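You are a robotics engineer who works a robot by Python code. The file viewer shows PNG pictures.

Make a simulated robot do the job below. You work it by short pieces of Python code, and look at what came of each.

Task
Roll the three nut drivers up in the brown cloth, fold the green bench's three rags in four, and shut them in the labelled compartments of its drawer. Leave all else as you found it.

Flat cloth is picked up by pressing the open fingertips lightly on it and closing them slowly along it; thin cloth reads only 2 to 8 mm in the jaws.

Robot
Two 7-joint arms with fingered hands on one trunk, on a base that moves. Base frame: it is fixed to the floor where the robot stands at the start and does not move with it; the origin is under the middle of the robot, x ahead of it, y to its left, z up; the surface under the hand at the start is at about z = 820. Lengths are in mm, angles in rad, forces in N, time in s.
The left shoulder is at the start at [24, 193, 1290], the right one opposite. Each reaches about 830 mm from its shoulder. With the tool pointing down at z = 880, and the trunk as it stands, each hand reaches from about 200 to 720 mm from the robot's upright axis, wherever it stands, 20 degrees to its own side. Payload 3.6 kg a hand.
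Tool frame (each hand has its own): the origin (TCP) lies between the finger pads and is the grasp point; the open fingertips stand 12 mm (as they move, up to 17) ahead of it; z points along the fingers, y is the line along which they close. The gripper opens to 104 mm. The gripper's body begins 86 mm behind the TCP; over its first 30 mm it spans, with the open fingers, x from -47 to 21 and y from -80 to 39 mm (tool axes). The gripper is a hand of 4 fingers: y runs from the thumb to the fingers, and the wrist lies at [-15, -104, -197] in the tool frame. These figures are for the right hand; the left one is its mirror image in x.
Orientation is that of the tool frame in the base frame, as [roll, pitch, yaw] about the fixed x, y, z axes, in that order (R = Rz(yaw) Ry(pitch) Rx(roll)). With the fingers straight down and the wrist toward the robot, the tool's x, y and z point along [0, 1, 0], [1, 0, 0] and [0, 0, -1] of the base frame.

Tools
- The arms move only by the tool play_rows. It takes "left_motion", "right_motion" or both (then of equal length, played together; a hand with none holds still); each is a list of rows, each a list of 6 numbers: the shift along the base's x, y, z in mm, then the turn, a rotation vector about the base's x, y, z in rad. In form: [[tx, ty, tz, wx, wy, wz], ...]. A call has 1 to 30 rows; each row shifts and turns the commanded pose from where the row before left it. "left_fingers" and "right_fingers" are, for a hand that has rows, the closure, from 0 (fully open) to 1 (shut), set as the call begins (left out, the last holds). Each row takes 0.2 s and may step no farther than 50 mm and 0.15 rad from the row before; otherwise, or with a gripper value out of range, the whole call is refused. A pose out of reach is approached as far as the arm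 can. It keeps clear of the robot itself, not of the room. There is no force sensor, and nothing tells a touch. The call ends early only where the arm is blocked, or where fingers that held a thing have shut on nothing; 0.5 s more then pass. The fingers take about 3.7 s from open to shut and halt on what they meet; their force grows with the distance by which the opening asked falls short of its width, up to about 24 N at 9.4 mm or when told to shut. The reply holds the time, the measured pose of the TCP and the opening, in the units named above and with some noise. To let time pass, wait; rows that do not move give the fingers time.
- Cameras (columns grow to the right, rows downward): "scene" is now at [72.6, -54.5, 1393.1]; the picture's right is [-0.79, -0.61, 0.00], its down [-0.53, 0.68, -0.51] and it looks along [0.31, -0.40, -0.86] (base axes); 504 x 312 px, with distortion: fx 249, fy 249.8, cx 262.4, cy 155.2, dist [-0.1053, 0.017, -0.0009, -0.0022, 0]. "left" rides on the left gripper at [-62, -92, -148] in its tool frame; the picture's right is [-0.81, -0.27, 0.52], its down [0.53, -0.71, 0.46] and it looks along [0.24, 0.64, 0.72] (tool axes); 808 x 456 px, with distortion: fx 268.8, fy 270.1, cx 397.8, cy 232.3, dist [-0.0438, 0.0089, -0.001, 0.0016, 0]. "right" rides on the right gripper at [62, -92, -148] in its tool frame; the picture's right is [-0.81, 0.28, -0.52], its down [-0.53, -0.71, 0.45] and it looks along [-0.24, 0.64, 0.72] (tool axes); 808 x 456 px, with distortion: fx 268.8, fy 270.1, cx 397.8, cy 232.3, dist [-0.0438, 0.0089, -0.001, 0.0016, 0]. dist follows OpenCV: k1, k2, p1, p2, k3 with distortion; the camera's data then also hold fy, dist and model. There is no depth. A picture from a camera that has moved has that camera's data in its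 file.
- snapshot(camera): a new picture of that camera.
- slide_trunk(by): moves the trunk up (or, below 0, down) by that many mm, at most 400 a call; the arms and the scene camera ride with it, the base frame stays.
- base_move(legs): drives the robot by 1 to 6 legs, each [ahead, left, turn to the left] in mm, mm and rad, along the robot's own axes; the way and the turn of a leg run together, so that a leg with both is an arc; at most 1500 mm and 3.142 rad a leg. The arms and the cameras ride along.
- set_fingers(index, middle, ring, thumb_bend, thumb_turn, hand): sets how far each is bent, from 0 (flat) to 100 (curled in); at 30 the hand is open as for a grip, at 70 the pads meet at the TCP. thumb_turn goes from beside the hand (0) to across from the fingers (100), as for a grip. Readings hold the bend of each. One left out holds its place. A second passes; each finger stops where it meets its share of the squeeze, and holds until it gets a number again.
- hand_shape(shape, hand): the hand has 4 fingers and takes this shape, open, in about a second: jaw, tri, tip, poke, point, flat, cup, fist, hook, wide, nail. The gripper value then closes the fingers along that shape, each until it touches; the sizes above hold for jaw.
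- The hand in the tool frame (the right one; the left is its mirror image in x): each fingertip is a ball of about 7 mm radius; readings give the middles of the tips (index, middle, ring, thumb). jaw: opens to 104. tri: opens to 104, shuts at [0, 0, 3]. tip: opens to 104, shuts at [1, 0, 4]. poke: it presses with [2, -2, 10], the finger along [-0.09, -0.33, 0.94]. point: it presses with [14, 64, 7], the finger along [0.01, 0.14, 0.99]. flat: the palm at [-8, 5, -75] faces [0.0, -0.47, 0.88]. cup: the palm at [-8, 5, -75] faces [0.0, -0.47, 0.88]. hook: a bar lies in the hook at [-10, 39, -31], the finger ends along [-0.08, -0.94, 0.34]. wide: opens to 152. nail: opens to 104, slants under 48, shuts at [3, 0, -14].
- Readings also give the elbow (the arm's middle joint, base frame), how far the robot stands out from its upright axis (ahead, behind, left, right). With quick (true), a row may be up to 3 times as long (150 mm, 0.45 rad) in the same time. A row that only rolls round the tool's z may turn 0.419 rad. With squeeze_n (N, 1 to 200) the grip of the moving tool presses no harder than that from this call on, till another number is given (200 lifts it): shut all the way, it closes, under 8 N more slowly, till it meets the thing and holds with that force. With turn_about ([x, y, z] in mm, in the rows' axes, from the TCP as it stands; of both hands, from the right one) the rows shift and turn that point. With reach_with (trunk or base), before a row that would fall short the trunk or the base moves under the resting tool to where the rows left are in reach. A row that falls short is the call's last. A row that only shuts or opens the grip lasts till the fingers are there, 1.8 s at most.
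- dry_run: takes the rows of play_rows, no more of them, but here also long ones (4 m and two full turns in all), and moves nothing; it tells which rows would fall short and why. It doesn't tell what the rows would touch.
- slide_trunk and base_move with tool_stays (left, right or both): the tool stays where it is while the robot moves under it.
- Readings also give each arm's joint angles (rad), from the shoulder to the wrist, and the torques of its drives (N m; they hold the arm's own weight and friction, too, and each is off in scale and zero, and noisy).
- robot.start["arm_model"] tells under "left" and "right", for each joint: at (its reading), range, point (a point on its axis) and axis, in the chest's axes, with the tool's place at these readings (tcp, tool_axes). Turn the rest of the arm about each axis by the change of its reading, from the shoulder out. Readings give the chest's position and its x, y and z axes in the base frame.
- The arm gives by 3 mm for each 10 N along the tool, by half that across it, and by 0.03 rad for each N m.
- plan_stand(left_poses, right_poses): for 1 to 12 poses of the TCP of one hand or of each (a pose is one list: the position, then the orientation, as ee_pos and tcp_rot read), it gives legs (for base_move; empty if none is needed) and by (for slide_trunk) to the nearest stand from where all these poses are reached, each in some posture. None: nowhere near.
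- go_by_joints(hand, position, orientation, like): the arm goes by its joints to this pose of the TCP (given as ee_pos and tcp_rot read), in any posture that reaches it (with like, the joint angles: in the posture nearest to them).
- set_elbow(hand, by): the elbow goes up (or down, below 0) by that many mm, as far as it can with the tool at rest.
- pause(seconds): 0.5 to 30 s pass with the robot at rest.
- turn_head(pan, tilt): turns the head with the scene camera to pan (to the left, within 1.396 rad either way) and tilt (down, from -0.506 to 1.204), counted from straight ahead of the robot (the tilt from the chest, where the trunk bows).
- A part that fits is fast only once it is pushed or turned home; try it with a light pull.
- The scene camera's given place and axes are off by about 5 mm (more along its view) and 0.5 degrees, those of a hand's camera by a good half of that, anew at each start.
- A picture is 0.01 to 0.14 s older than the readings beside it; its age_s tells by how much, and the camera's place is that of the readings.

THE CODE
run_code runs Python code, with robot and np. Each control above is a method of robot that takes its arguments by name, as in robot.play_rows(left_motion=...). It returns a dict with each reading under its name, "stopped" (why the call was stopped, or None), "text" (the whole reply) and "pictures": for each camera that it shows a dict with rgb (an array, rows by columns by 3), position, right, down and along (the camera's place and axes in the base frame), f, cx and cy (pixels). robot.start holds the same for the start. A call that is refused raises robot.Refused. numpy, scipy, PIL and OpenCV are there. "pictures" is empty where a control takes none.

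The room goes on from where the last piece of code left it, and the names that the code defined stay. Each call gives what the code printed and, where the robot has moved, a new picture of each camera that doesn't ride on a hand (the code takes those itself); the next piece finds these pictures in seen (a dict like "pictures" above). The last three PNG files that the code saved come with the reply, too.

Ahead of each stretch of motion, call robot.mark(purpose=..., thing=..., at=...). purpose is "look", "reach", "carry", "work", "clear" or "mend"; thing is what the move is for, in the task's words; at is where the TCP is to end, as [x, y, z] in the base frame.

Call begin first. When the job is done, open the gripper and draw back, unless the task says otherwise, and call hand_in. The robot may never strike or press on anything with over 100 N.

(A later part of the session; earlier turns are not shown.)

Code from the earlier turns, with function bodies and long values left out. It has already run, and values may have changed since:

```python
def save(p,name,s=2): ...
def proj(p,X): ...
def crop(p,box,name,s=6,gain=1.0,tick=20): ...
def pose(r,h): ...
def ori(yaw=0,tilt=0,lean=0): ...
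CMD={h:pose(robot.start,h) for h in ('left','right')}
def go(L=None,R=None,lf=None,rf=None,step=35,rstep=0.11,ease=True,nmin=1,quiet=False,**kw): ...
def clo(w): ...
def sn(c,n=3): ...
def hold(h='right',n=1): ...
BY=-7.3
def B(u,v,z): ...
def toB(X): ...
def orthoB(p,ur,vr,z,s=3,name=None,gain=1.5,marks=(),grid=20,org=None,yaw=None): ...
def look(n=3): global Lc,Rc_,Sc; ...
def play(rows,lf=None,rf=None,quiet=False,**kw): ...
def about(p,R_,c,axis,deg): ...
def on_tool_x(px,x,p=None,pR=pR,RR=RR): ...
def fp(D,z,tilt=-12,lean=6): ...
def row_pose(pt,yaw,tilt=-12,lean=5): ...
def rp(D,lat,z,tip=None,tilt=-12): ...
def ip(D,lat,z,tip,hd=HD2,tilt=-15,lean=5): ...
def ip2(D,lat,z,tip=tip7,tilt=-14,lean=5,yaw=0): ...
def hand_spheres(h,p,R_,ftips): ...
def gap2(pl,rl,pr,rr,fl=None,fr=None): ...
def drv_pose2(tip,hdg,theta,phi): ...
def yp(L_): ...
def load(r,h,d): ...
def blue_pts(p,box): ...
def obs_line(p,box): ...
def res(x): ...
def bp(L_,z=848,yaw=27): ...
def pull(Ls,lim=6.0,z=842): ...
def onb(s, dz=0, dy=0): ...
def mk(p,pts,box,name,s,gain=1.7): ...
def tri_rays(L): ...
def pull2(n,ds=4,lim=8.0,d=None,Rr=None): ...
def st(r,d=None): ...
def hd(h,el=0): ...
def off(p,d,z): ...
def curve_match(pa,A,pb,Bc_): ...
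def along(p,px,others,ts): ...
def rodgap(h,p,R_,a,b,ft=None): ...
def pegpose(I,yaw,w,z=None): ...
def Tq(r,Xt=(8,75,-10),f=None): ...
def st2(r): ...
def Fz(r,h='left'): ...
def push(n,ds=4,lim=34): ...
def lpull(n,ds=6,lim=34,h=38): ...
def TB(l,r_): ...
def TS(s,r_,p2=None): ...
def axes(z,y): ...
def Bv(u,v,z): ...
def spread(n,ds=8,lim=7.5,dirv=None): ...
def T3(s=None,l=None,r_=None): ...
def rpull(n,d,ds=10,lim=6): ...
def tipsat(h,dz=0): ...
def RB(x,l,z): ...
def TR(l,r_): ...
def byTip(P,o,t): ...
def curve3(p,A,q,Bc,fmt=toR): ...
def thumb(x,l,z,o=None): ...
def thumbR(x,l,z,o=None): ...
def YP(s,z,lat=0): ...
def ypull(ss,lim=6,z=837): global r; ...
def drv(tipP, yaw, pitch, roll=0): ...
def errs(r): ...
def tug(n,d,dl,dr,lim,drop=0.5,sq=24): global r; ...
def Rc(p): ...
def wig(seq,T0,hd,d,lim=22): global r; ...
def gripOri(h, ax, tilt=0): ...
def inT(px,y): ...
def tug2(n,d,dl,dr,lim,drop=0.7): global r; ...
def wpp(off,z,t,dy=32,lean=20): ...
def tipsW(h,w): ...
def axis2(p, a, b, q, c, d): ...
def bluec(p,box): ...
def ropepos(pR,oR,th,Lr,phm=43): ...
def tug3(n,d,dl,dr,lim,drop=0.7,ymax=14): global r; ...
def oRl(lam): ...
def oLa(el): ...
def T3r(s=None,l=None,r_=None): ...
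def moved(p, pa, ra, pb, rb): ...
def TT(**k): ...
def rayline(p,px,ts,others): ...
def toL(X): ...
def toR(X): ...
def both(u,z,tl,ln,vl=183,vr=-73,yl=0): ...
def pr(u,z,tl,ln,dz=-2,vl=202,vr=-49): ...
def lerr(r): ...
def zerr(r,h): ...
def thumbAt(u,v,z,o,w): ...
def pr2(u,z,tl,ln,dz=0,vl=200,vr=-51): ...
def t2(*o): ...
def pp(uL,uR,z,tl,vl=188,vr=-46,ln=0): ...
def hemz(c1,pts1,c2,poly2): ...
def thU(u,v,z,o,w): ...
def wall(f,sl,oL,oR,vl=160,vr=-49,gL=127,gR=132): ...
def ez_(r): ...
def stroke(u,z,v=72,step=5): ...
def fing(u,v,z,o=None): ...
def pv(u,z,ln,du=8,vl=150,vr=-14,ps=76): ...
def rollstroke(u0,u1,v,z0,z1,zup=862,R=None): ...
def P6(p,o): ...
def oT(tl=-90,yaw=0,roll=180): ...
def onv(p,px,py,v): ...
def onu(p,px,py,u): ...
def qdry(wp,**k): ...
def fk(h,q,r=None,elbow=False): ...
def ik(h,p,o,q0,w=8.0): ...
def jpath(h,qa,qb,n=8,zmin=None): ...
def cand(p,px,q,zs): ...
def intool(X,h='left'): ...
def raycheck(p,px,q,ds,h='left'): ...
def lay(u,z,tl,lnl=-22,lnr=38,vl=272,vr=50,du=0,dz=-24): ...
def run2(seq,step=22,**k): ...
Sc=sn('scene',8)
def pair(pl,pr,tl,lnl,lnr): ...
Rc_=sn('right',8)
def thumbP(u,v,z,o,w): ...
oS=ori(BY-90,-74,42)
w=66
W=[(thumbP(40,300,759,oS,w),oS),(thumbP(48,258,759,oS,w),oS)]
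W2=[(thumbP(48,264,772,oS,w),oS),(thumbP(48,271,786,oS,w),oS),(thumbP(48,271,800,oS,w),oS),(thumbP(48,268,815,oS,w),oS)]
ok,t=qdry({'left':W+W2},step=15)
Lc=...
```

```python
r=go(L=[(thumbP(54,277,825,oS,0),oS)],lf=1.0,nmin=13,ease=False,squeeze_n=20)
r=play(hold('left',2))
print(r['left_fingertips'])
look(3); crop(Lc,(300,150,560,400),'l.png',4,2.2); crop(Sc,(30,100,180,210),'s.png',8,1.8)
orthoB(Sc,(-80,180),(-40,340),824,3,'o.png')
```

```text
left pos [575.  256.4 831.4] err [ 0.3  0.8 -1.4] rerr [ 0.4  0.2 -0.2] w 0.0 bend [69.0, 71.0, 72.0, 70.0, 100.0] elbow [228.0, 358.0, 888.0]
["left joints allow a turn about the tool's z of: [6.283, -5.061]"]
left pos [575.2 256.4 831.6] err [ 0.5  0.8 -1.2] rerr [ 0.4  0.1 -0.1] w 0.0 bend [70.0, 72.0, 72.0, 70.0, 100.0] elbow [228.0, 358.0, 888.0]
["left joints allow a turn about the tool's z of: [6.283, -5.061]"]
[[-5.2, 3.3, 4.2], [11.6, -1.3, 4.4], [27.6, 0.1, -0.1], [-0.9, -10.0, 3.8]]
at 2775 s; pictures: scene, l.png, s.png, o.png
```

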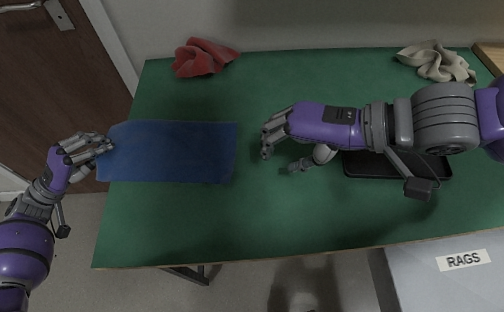

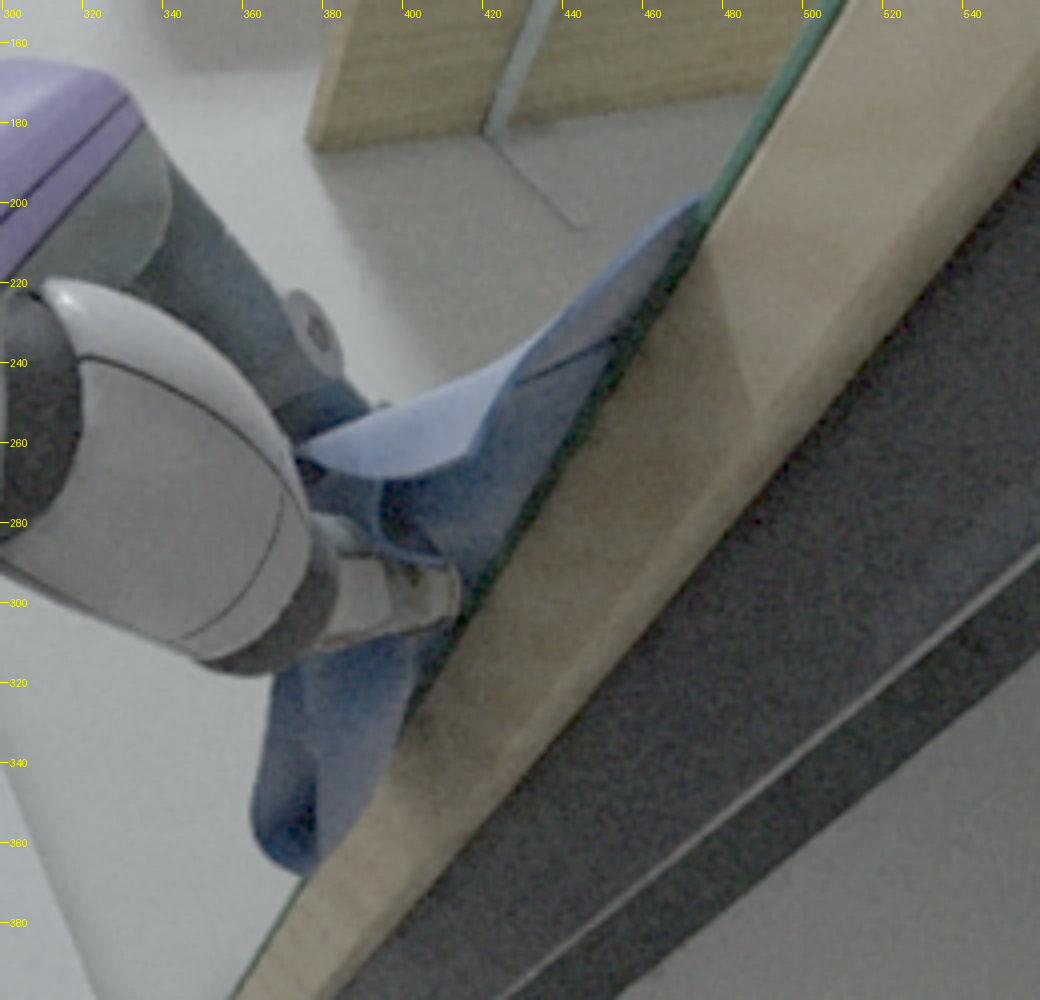

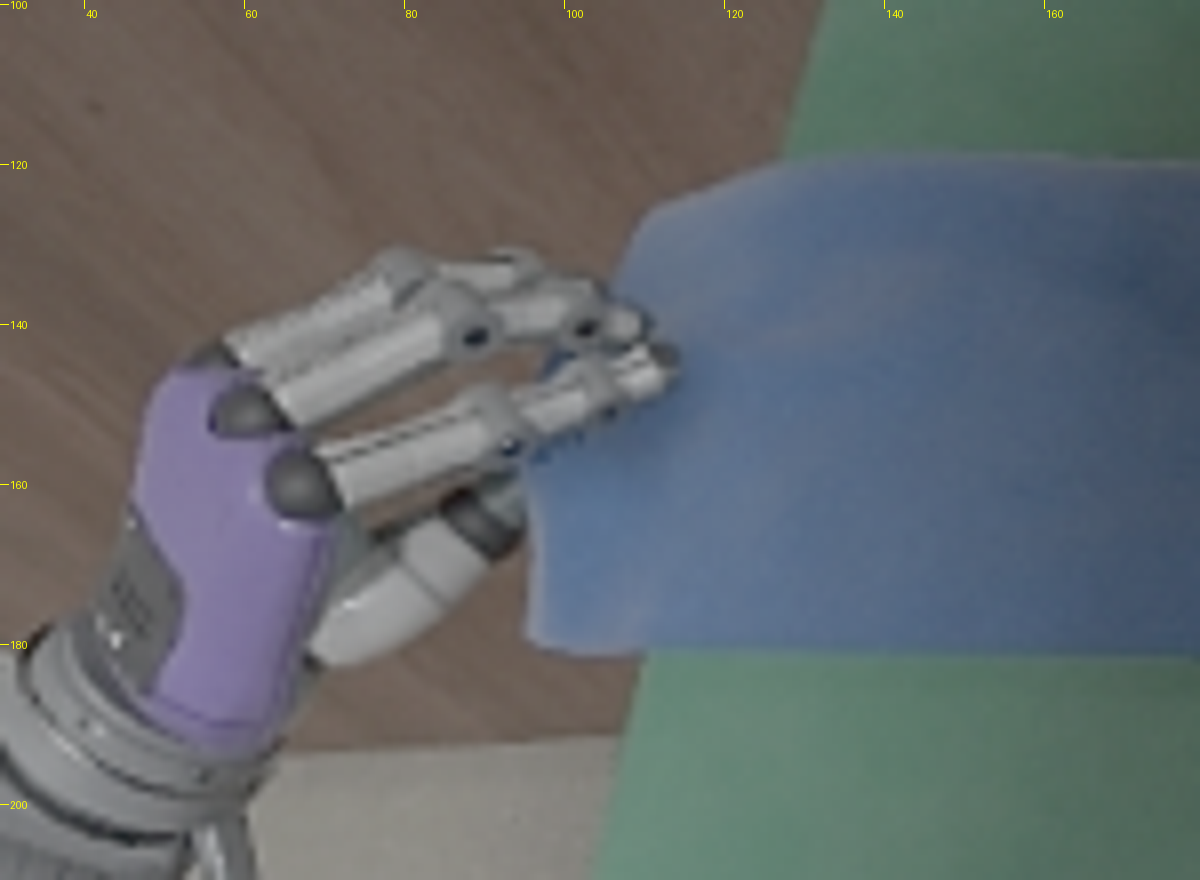

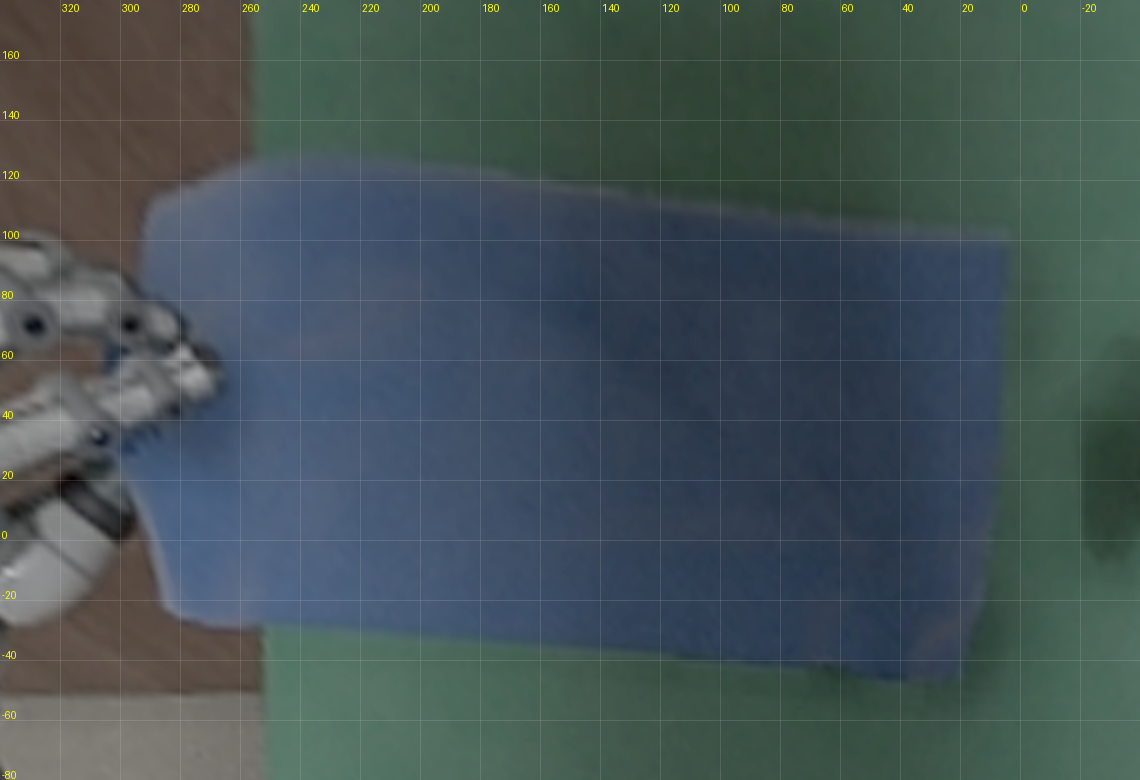

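```python
robot.mark(purpose='work',thing='blue rag',at=B(35,44,842).tolist())
def oFo(tl,ln=42,ps=-93): return ori(BY+ps,tl,ln)
W=[(B(53,262,872),oFo(-55)),(B(49,215,918),oFo(-30)),(B(44,155,932),oFo(-5)),(B(40,100,908),oFo(15))]
W2=[(B(37,60,870),oFo(28)),(B(35,44,843),oFo(28))]
ok,t=qdry({'left':W+W2},step=16); print(ok,t,gap2(*W2[-1],*CMD['right']))
if ok:
    r=go(L=W,step=16,rstep=0.09)
    look(3); save(Lc,'l.png',2); save(Sc,'s.png',3); crop(Rc_,(200,60,560,330),'r.png',4,2)
```

```text
True every row is in reach (np.float64(22.2), 23, 6)
left pos [539.8  82.2 907.3] err [-0.5  0.7 -0.7] rerr [0.4 0.  0.2] w 0.0 bend [69.0, 72.0, 72.0, 70.0, 100.0] elbow [306.0, 399.0, 980.0]
["left joints allow a turn about the tool's z of: [4.189, -0.873]"]
at 2779 s; pictures: scene, l.png, s.png, r.png
```

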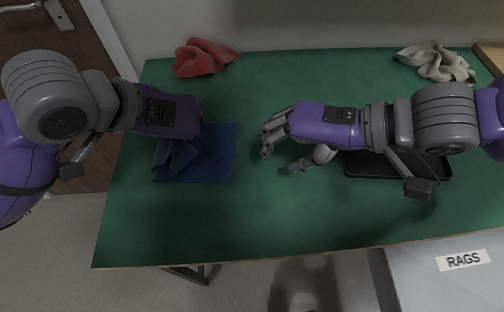

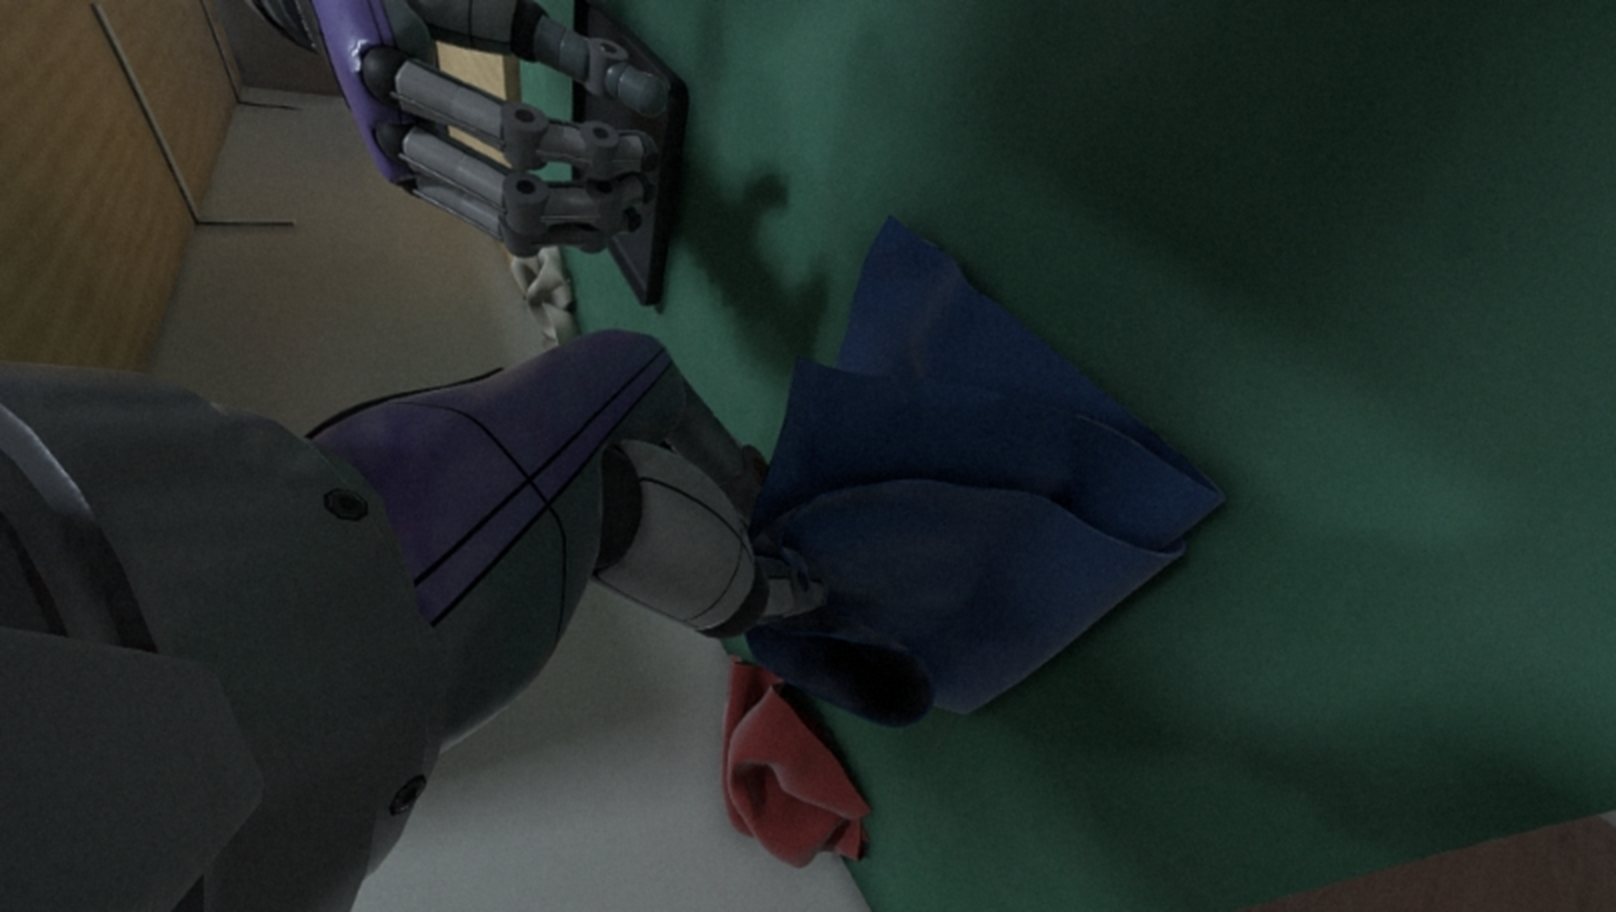

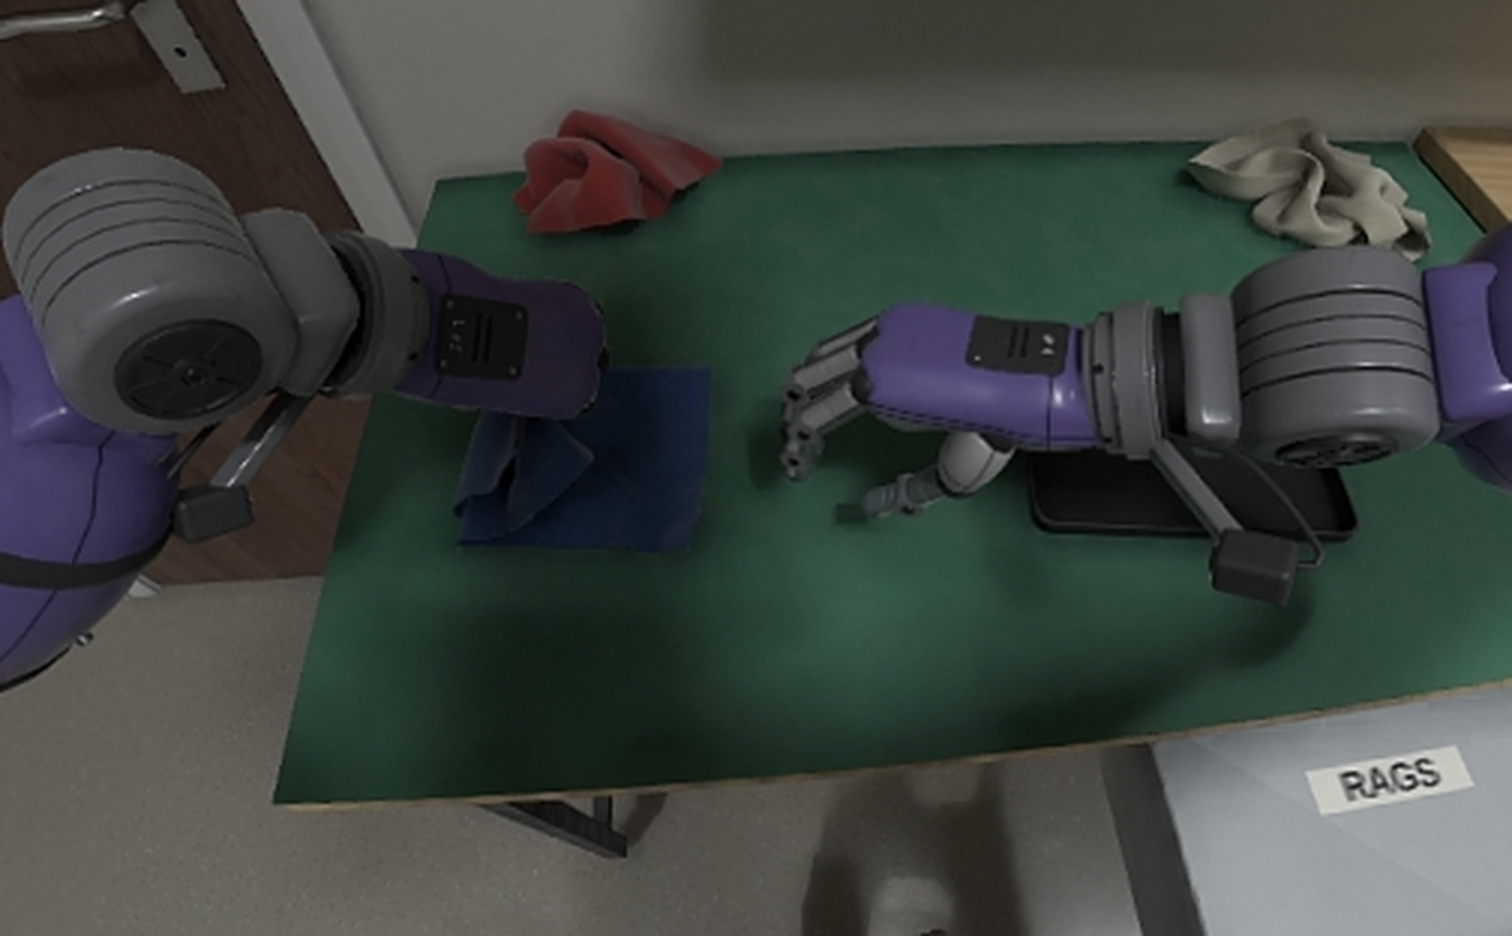

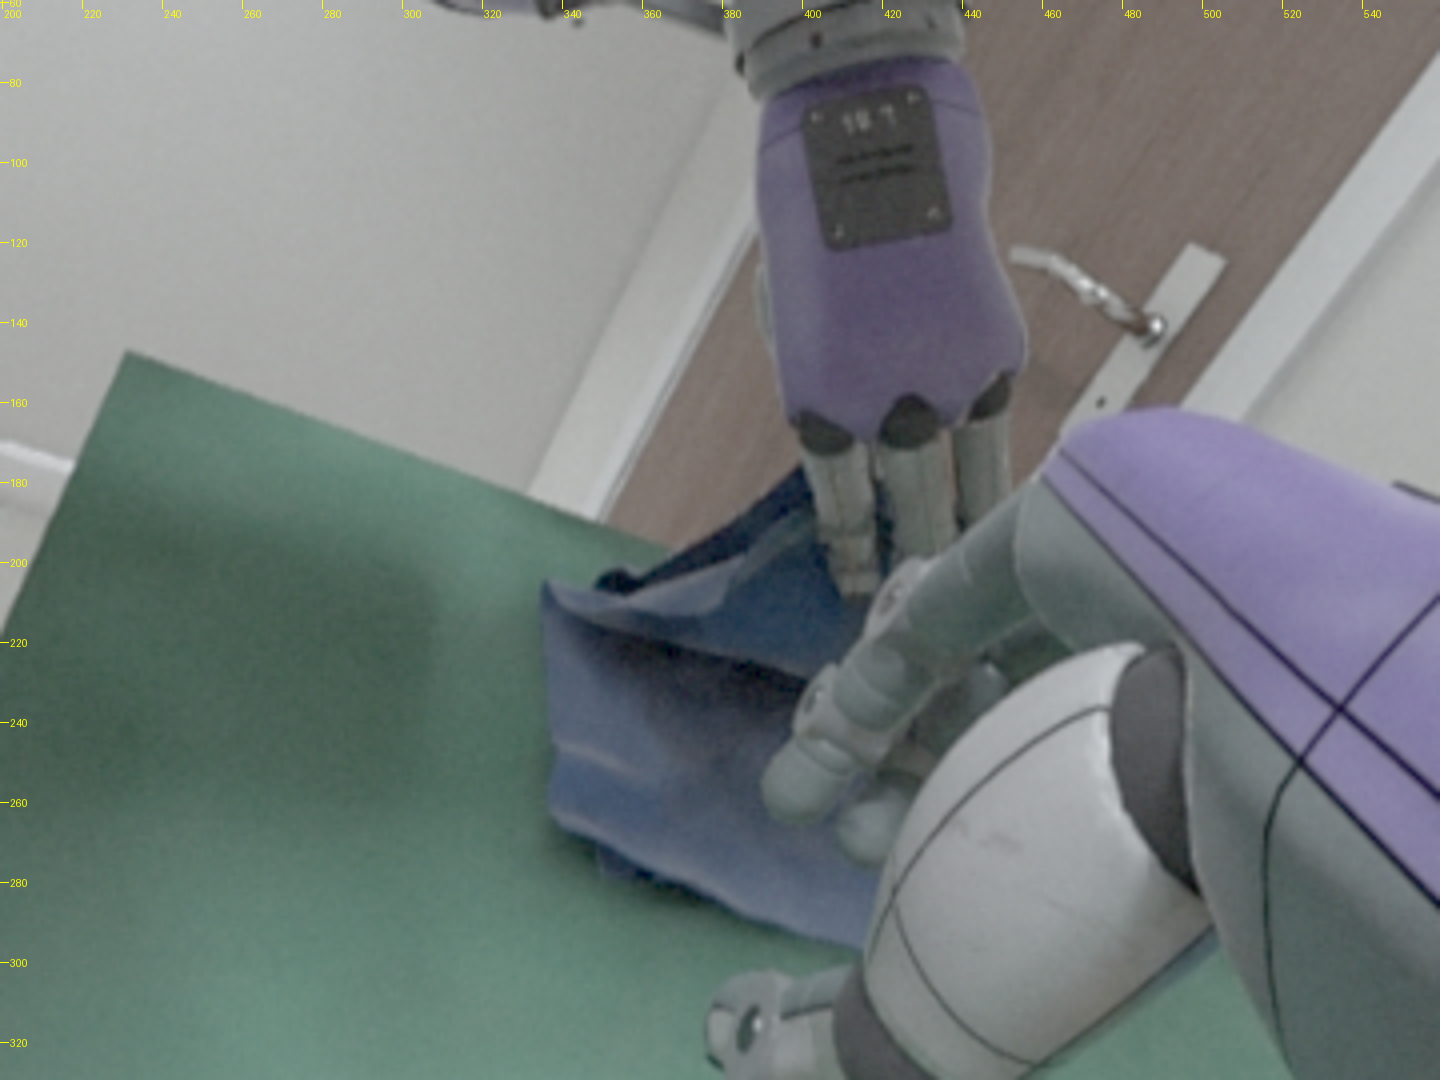

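```python
pR,oR=CMD['right']
WRr=[(pR+(B(-55,-115,900)-pR)*f,oR) for f in (0.7,1.0)]
W2=[(B(37,58,872),oFo(28)),(B(35,42,843),oFo(32))]
ok,t=qdry({'left':W2,'right':WRr},step=12); print(ok,t,gap2(*W2[-1],*WRr[-1]))
if ok:
    r=go(L=W2,R=WRr,step=12,rstep=0.09)
    look(3); save(Lc,'l.png',2); save(Sc,'s.png',3); crop(Rc_,(260,100,520,330),'r.png',5,2)
```

```text
True every row is in reach (np.float64(56.3), 23, 6)
left pos [528.4  25.  841.9] err [ 0.4  0.4 -1.1] rerr [0.4 0.1 0.2] w 0.0 bend [70.0, 72.0, 72.0, 70.0, 100.0] elbow [344.0, 318.0, 943.0]
right pos [ 418.4 -119.7  898.6] err [-0.3 -0.  -1.4] rerr [0.2 0.1 0.2] w 30.2 bend [58.0, 59.0, 59.0, 58.0, 100.0] elbow [184.0, -501.0, 1128.0]
["left joints allow a turn about the tool's z of: [1.571, -0.349]", "right joints allow a turn about the tool's z of: [0.0, 0.0]"]
at 2782 s; pictures: scene, l.png, s.png, r.png
```

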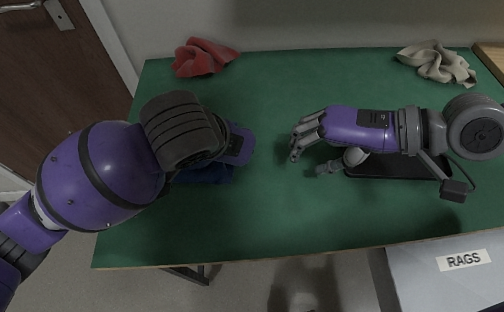

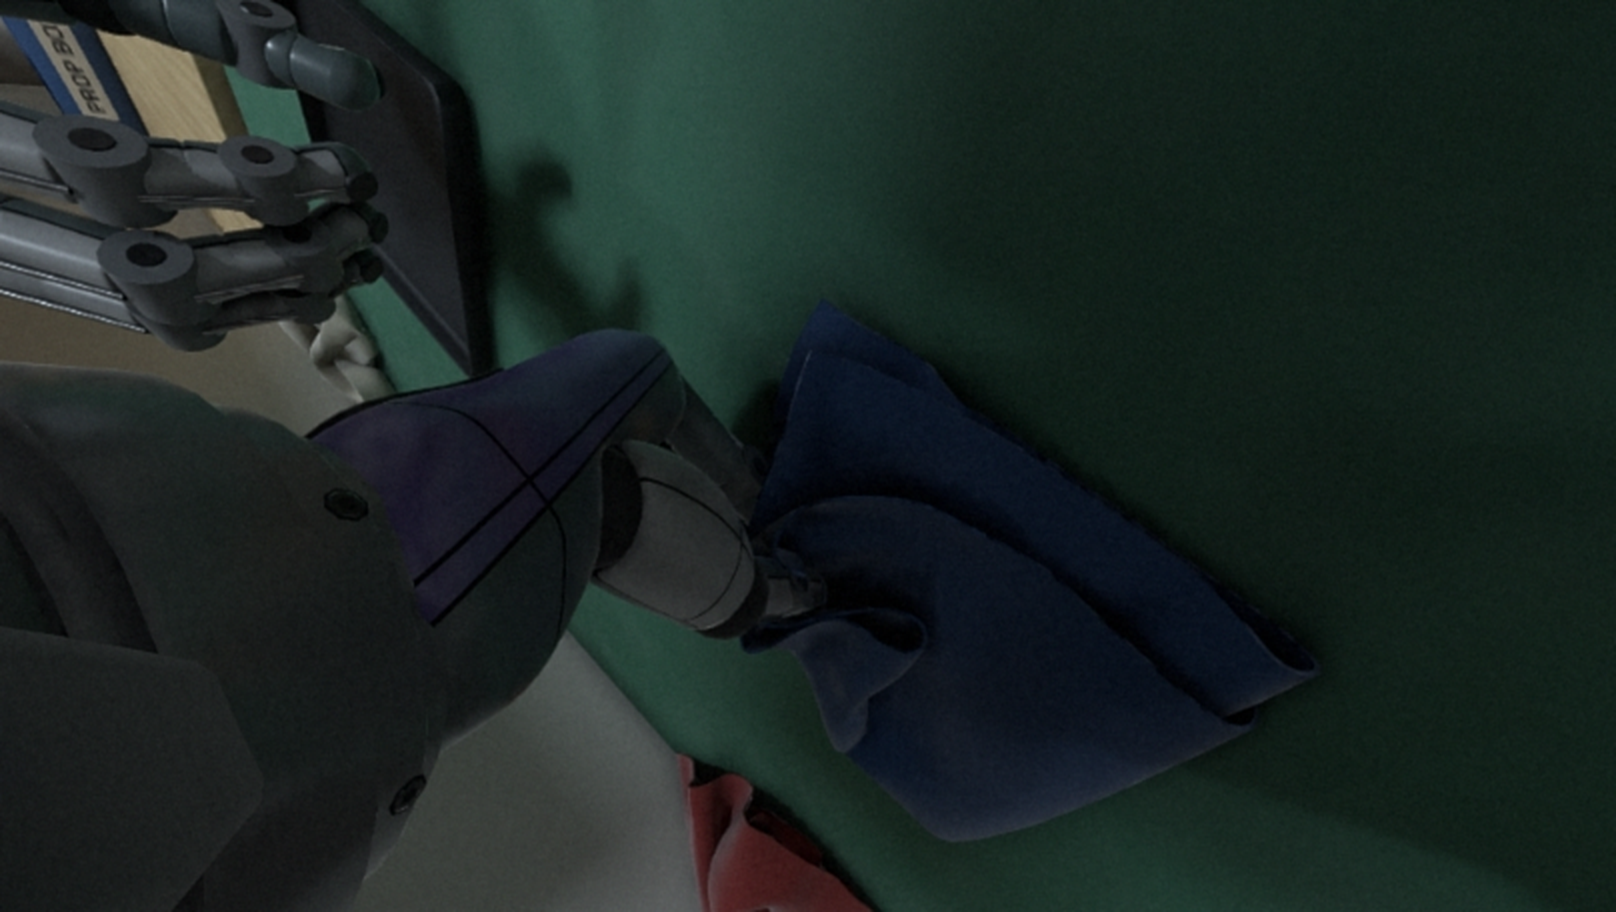

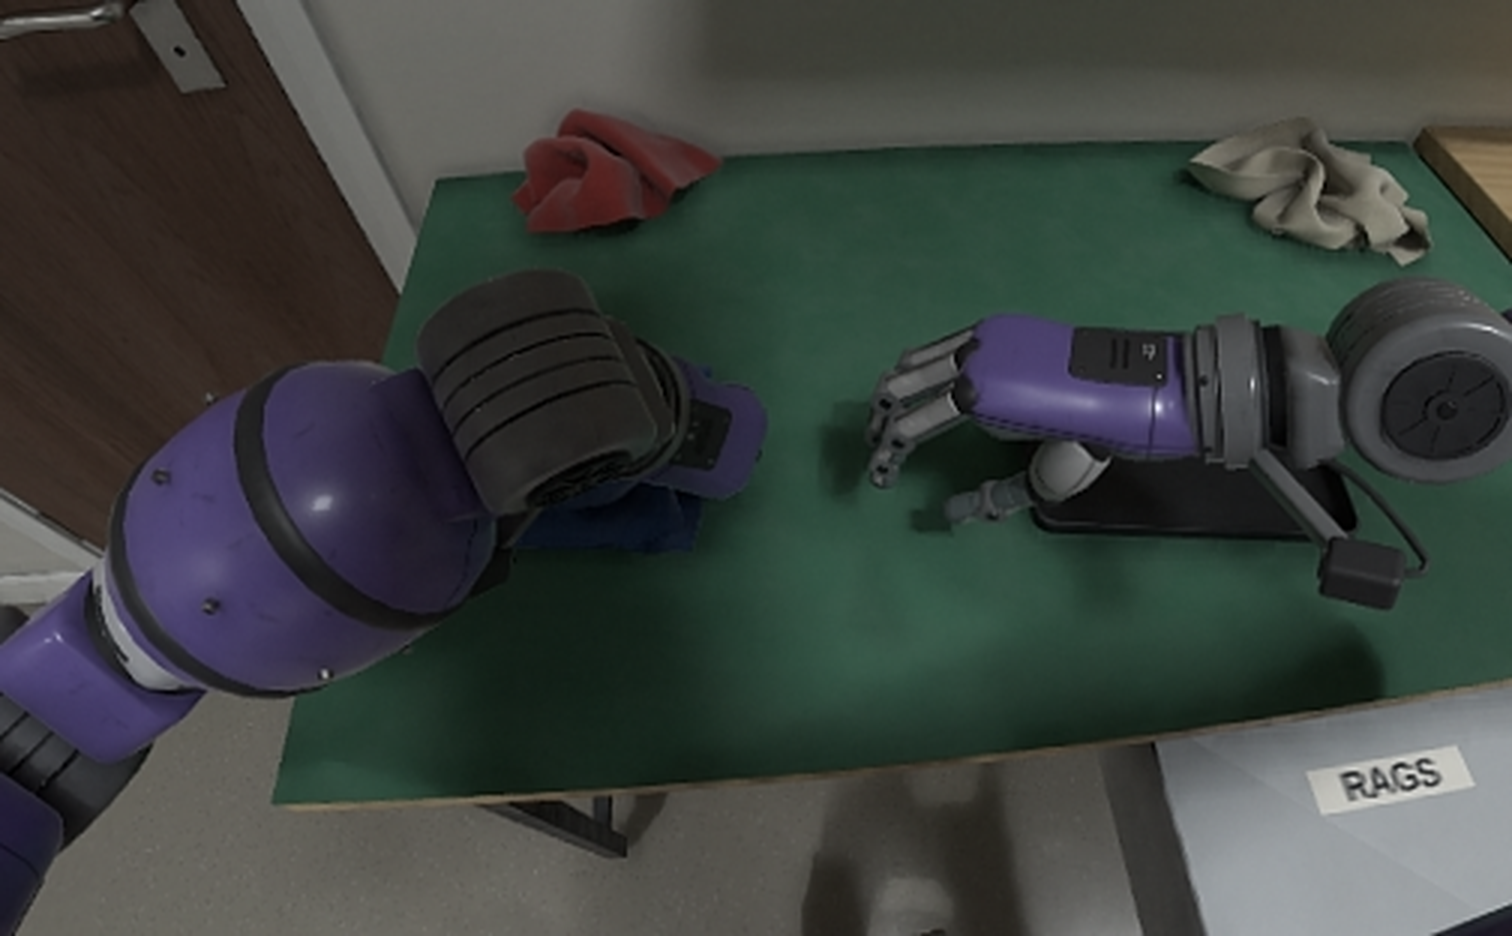

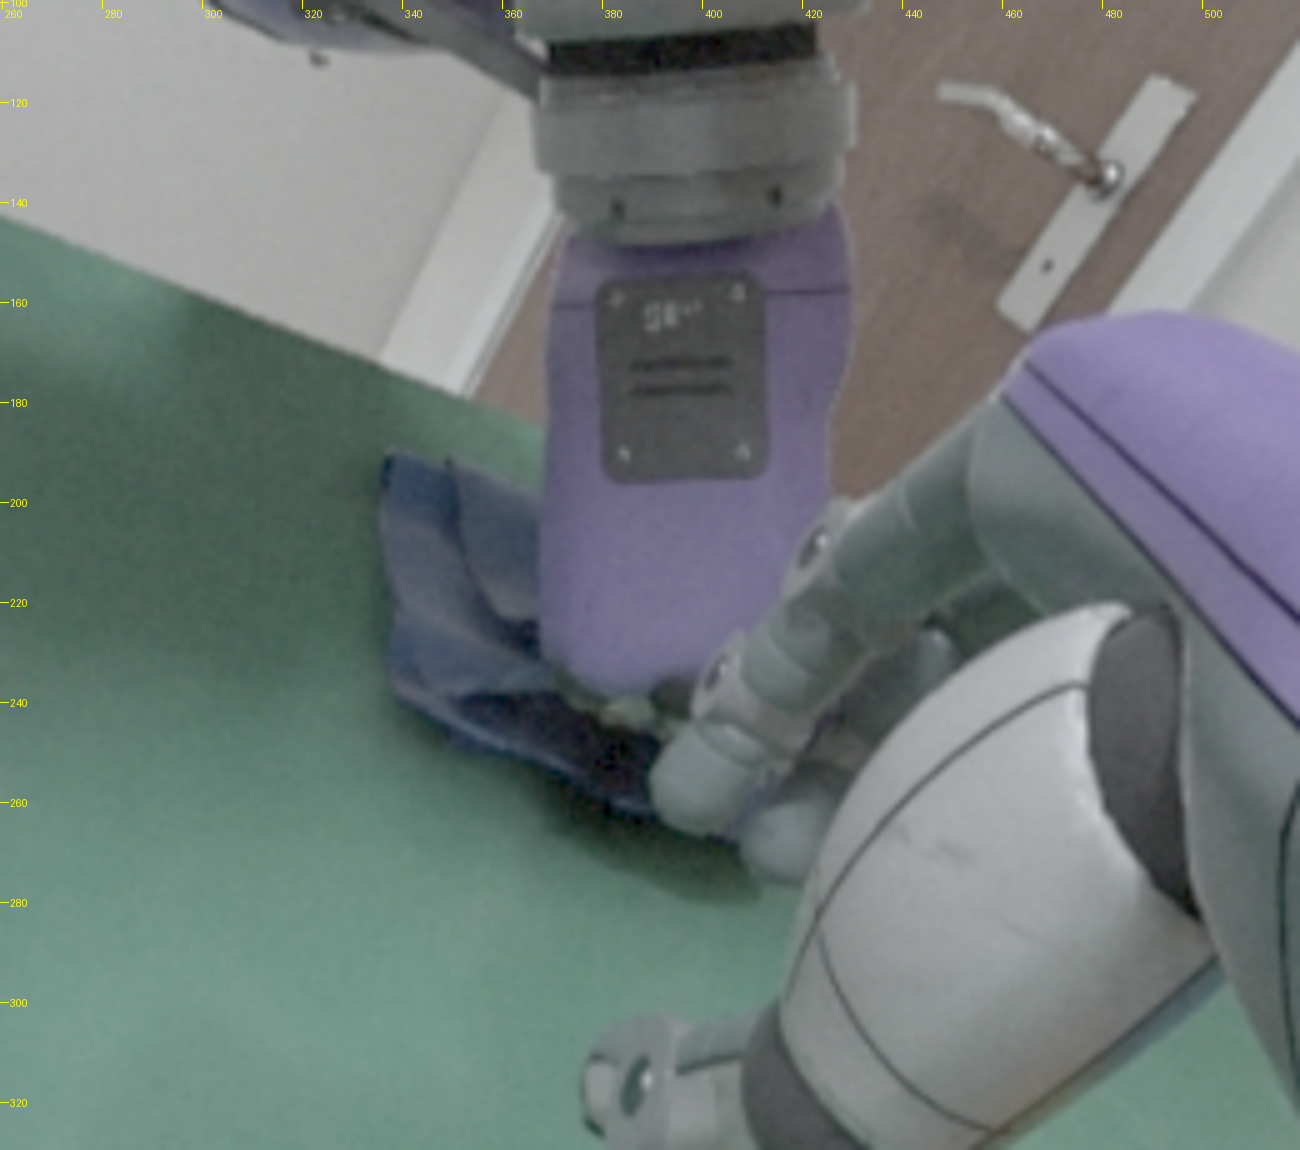

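```python
robot.mark(purpose='clear',thing='blue rag',at=B(20,230,930).tolist())
o3=oFo(32)
r=go(L=[(B(35,36,845),o3)],lf=clo(20),nmin=5)
W=[(B(37,-5,846),oFo(30)),(B(35,-15,890),oFo(15))]
W2=[(B(15,100,945),oFo(-10,35,-80)),(B(0,250,935),ori(BY-55,-25,10))]
ok,t=qdry({'left':W+W2},step=16); print(ok,t,gap2(*W[0],*CMD['right']),gap2(*W[1],*CMD['right']))
if ok:
    r=go(L=W,step=12)
    r=go(L=W2,step=32,lf=clo(40))
    look(3); orthoB(Sc,(-80,180),(-60,240),828,4,'o.png'); save(Lc,'l.png',2); crop(Rc_,(260,100,520,330),'r.png',5,2)
```

```text
left pos [527.5  19.4 844.1] err [ 0.3  0.7 -0.9] rerr [0.4 0.1 0.1] w 17.4 bend [64.0, 64.0, 67.0, 64.0, 100.0] elbow [348.0, 314.0, 946.0]
["left joints allow a turn about the tool's z of: [1.396, -0.349]"]
True every row is in reach (np.float64(16.2), 23, 11) (np.float64(22.0), 15, 1)
left pos [520.7 -31.4 888.8] err [-0.   0.5 -1.2] rerr [ 0.4  0.2 -0.1] w 19.9 bend [63.0, 62.0, 63.0, 63.0, 100.0] elbow [350.0, 300.0, 940.0]
["left joints allow a turn about the tool's z of: [2.094, -0.349]"]
left pos [520.  236.3 934.3] err [ 0.3  0.9 -0.7] rerr [ 0.2  0.1 -0.1] w 38.9 bend [55.0, 55.0, 55.0, 55.0, 100.0] elbow [154.0, 477.0, 1007.0]
["left joints allow a turn about the tool's z of: [4.538, -0.349]"]
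at 2789 s; pictures: scene, o.png, l.png, r.png
```

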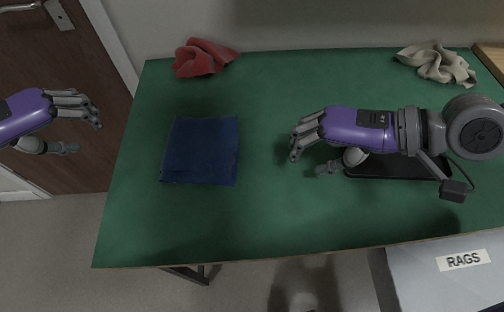

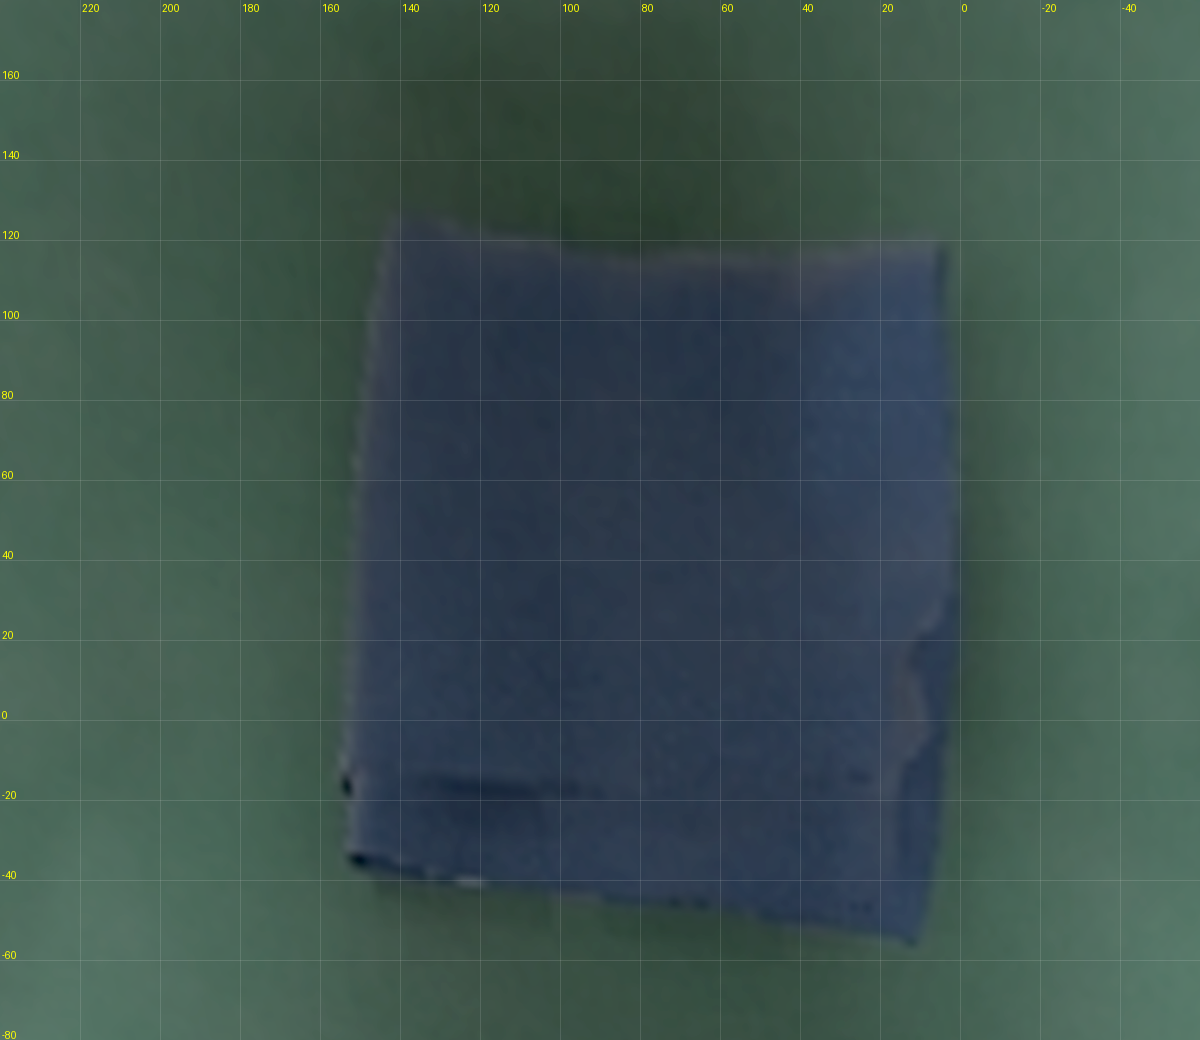

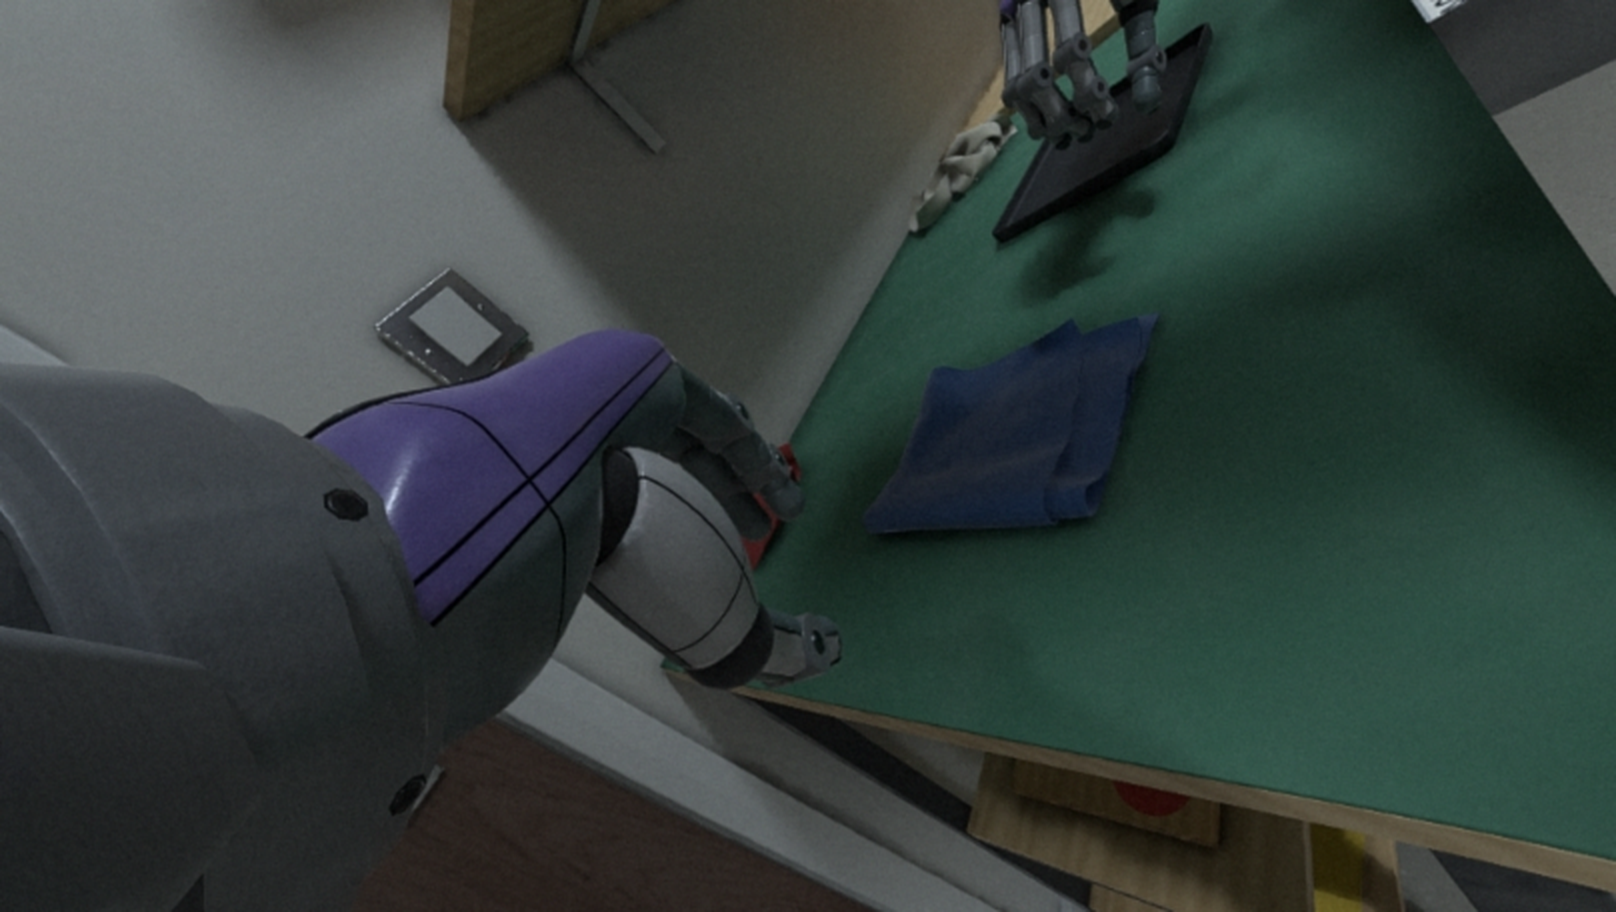

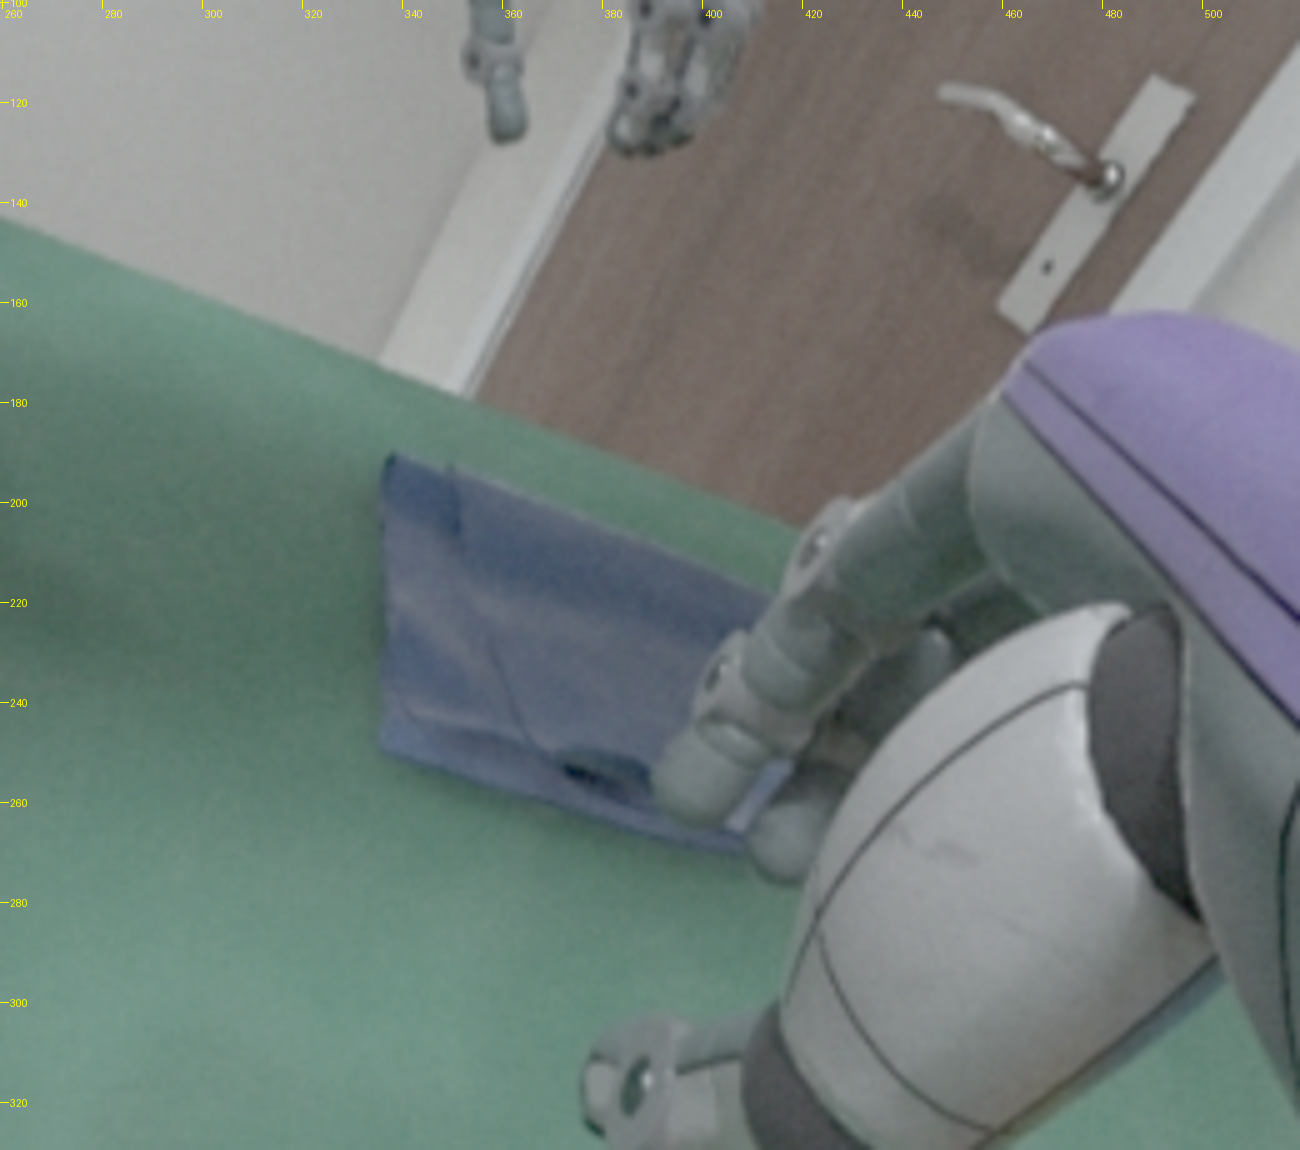

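```python
robot.mark(purpose='reach',thing='blue rag',at=B(42,143,831).tolist())
oP=ori(BY+86,3,4); w=40
W=[(B(20,60,915),ori(BY+80,-8,4)),(B(42,143,872),oP),(B(42,143,832),oP)]
Wc=[(B(41,122,833),oP),(B(35,90,985),oP),(B(-120,-300,985),ori(BY+88,0,4)),(B(-268,-650,930),ori(BY+90,0,4)),(B(-252,-660,840),ori(BY+90,0,4)),(B(-250,-545,728),ori(BY+90,5,4))]
ok,t=qdry({'right':W}); print(ok,t,gap2(*CMD['left'],*W[1]),gap2(*CMD['left'],*W[2])); print(qdry({'right':W+Wc}))
if ok:
    r=go(R=W[:2],step=30,rf=clo(w))
    r=go(R=W[2:],step=10)
    print([toB(x).round() for x in tipsat('right')])
    look(2); crop(Lc,(400,120,640,320),'l.png',5,2.2); crop(Rc_,(260,160,560,420),'r.png',4,2)
```

```text
True every row is in reach (np.float64(37.5), 1, 15) (np.float64(43.0), 0, 15)
(True, 'every row is in reach')
right pos [546.5 124.7 871.8] err [-1.2  0.8 -0.2] rerr [0.1 0.5 0.2] w 39.5 bend [54.0, 55.0, 55.0, 55.0, 100.0] elbow [441.0, -229.0, 1143.0]
["right joints allow a turn about the tool's z of: [2.094, -1.047]"]
right pos [547.4 124.9 833.3] err [-0.3  1.   1.3] rerr [0.3 0.2 0.2] w 39.8 bend [54.0, 56.0, 55.0, 55.0, 100.0] elbow [442.0, -224.0, 1121.0]
["right joints allow a turn about the tool's z of: [0.175, -1.047]"]
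[array([ 37., 170., 827.]), array([ 54., 167., 827.]), array([ 72., 167., 829.]), array([ 40., 115., 831.])]
at 2793 s; pictures: scene, l.png, r.png
```

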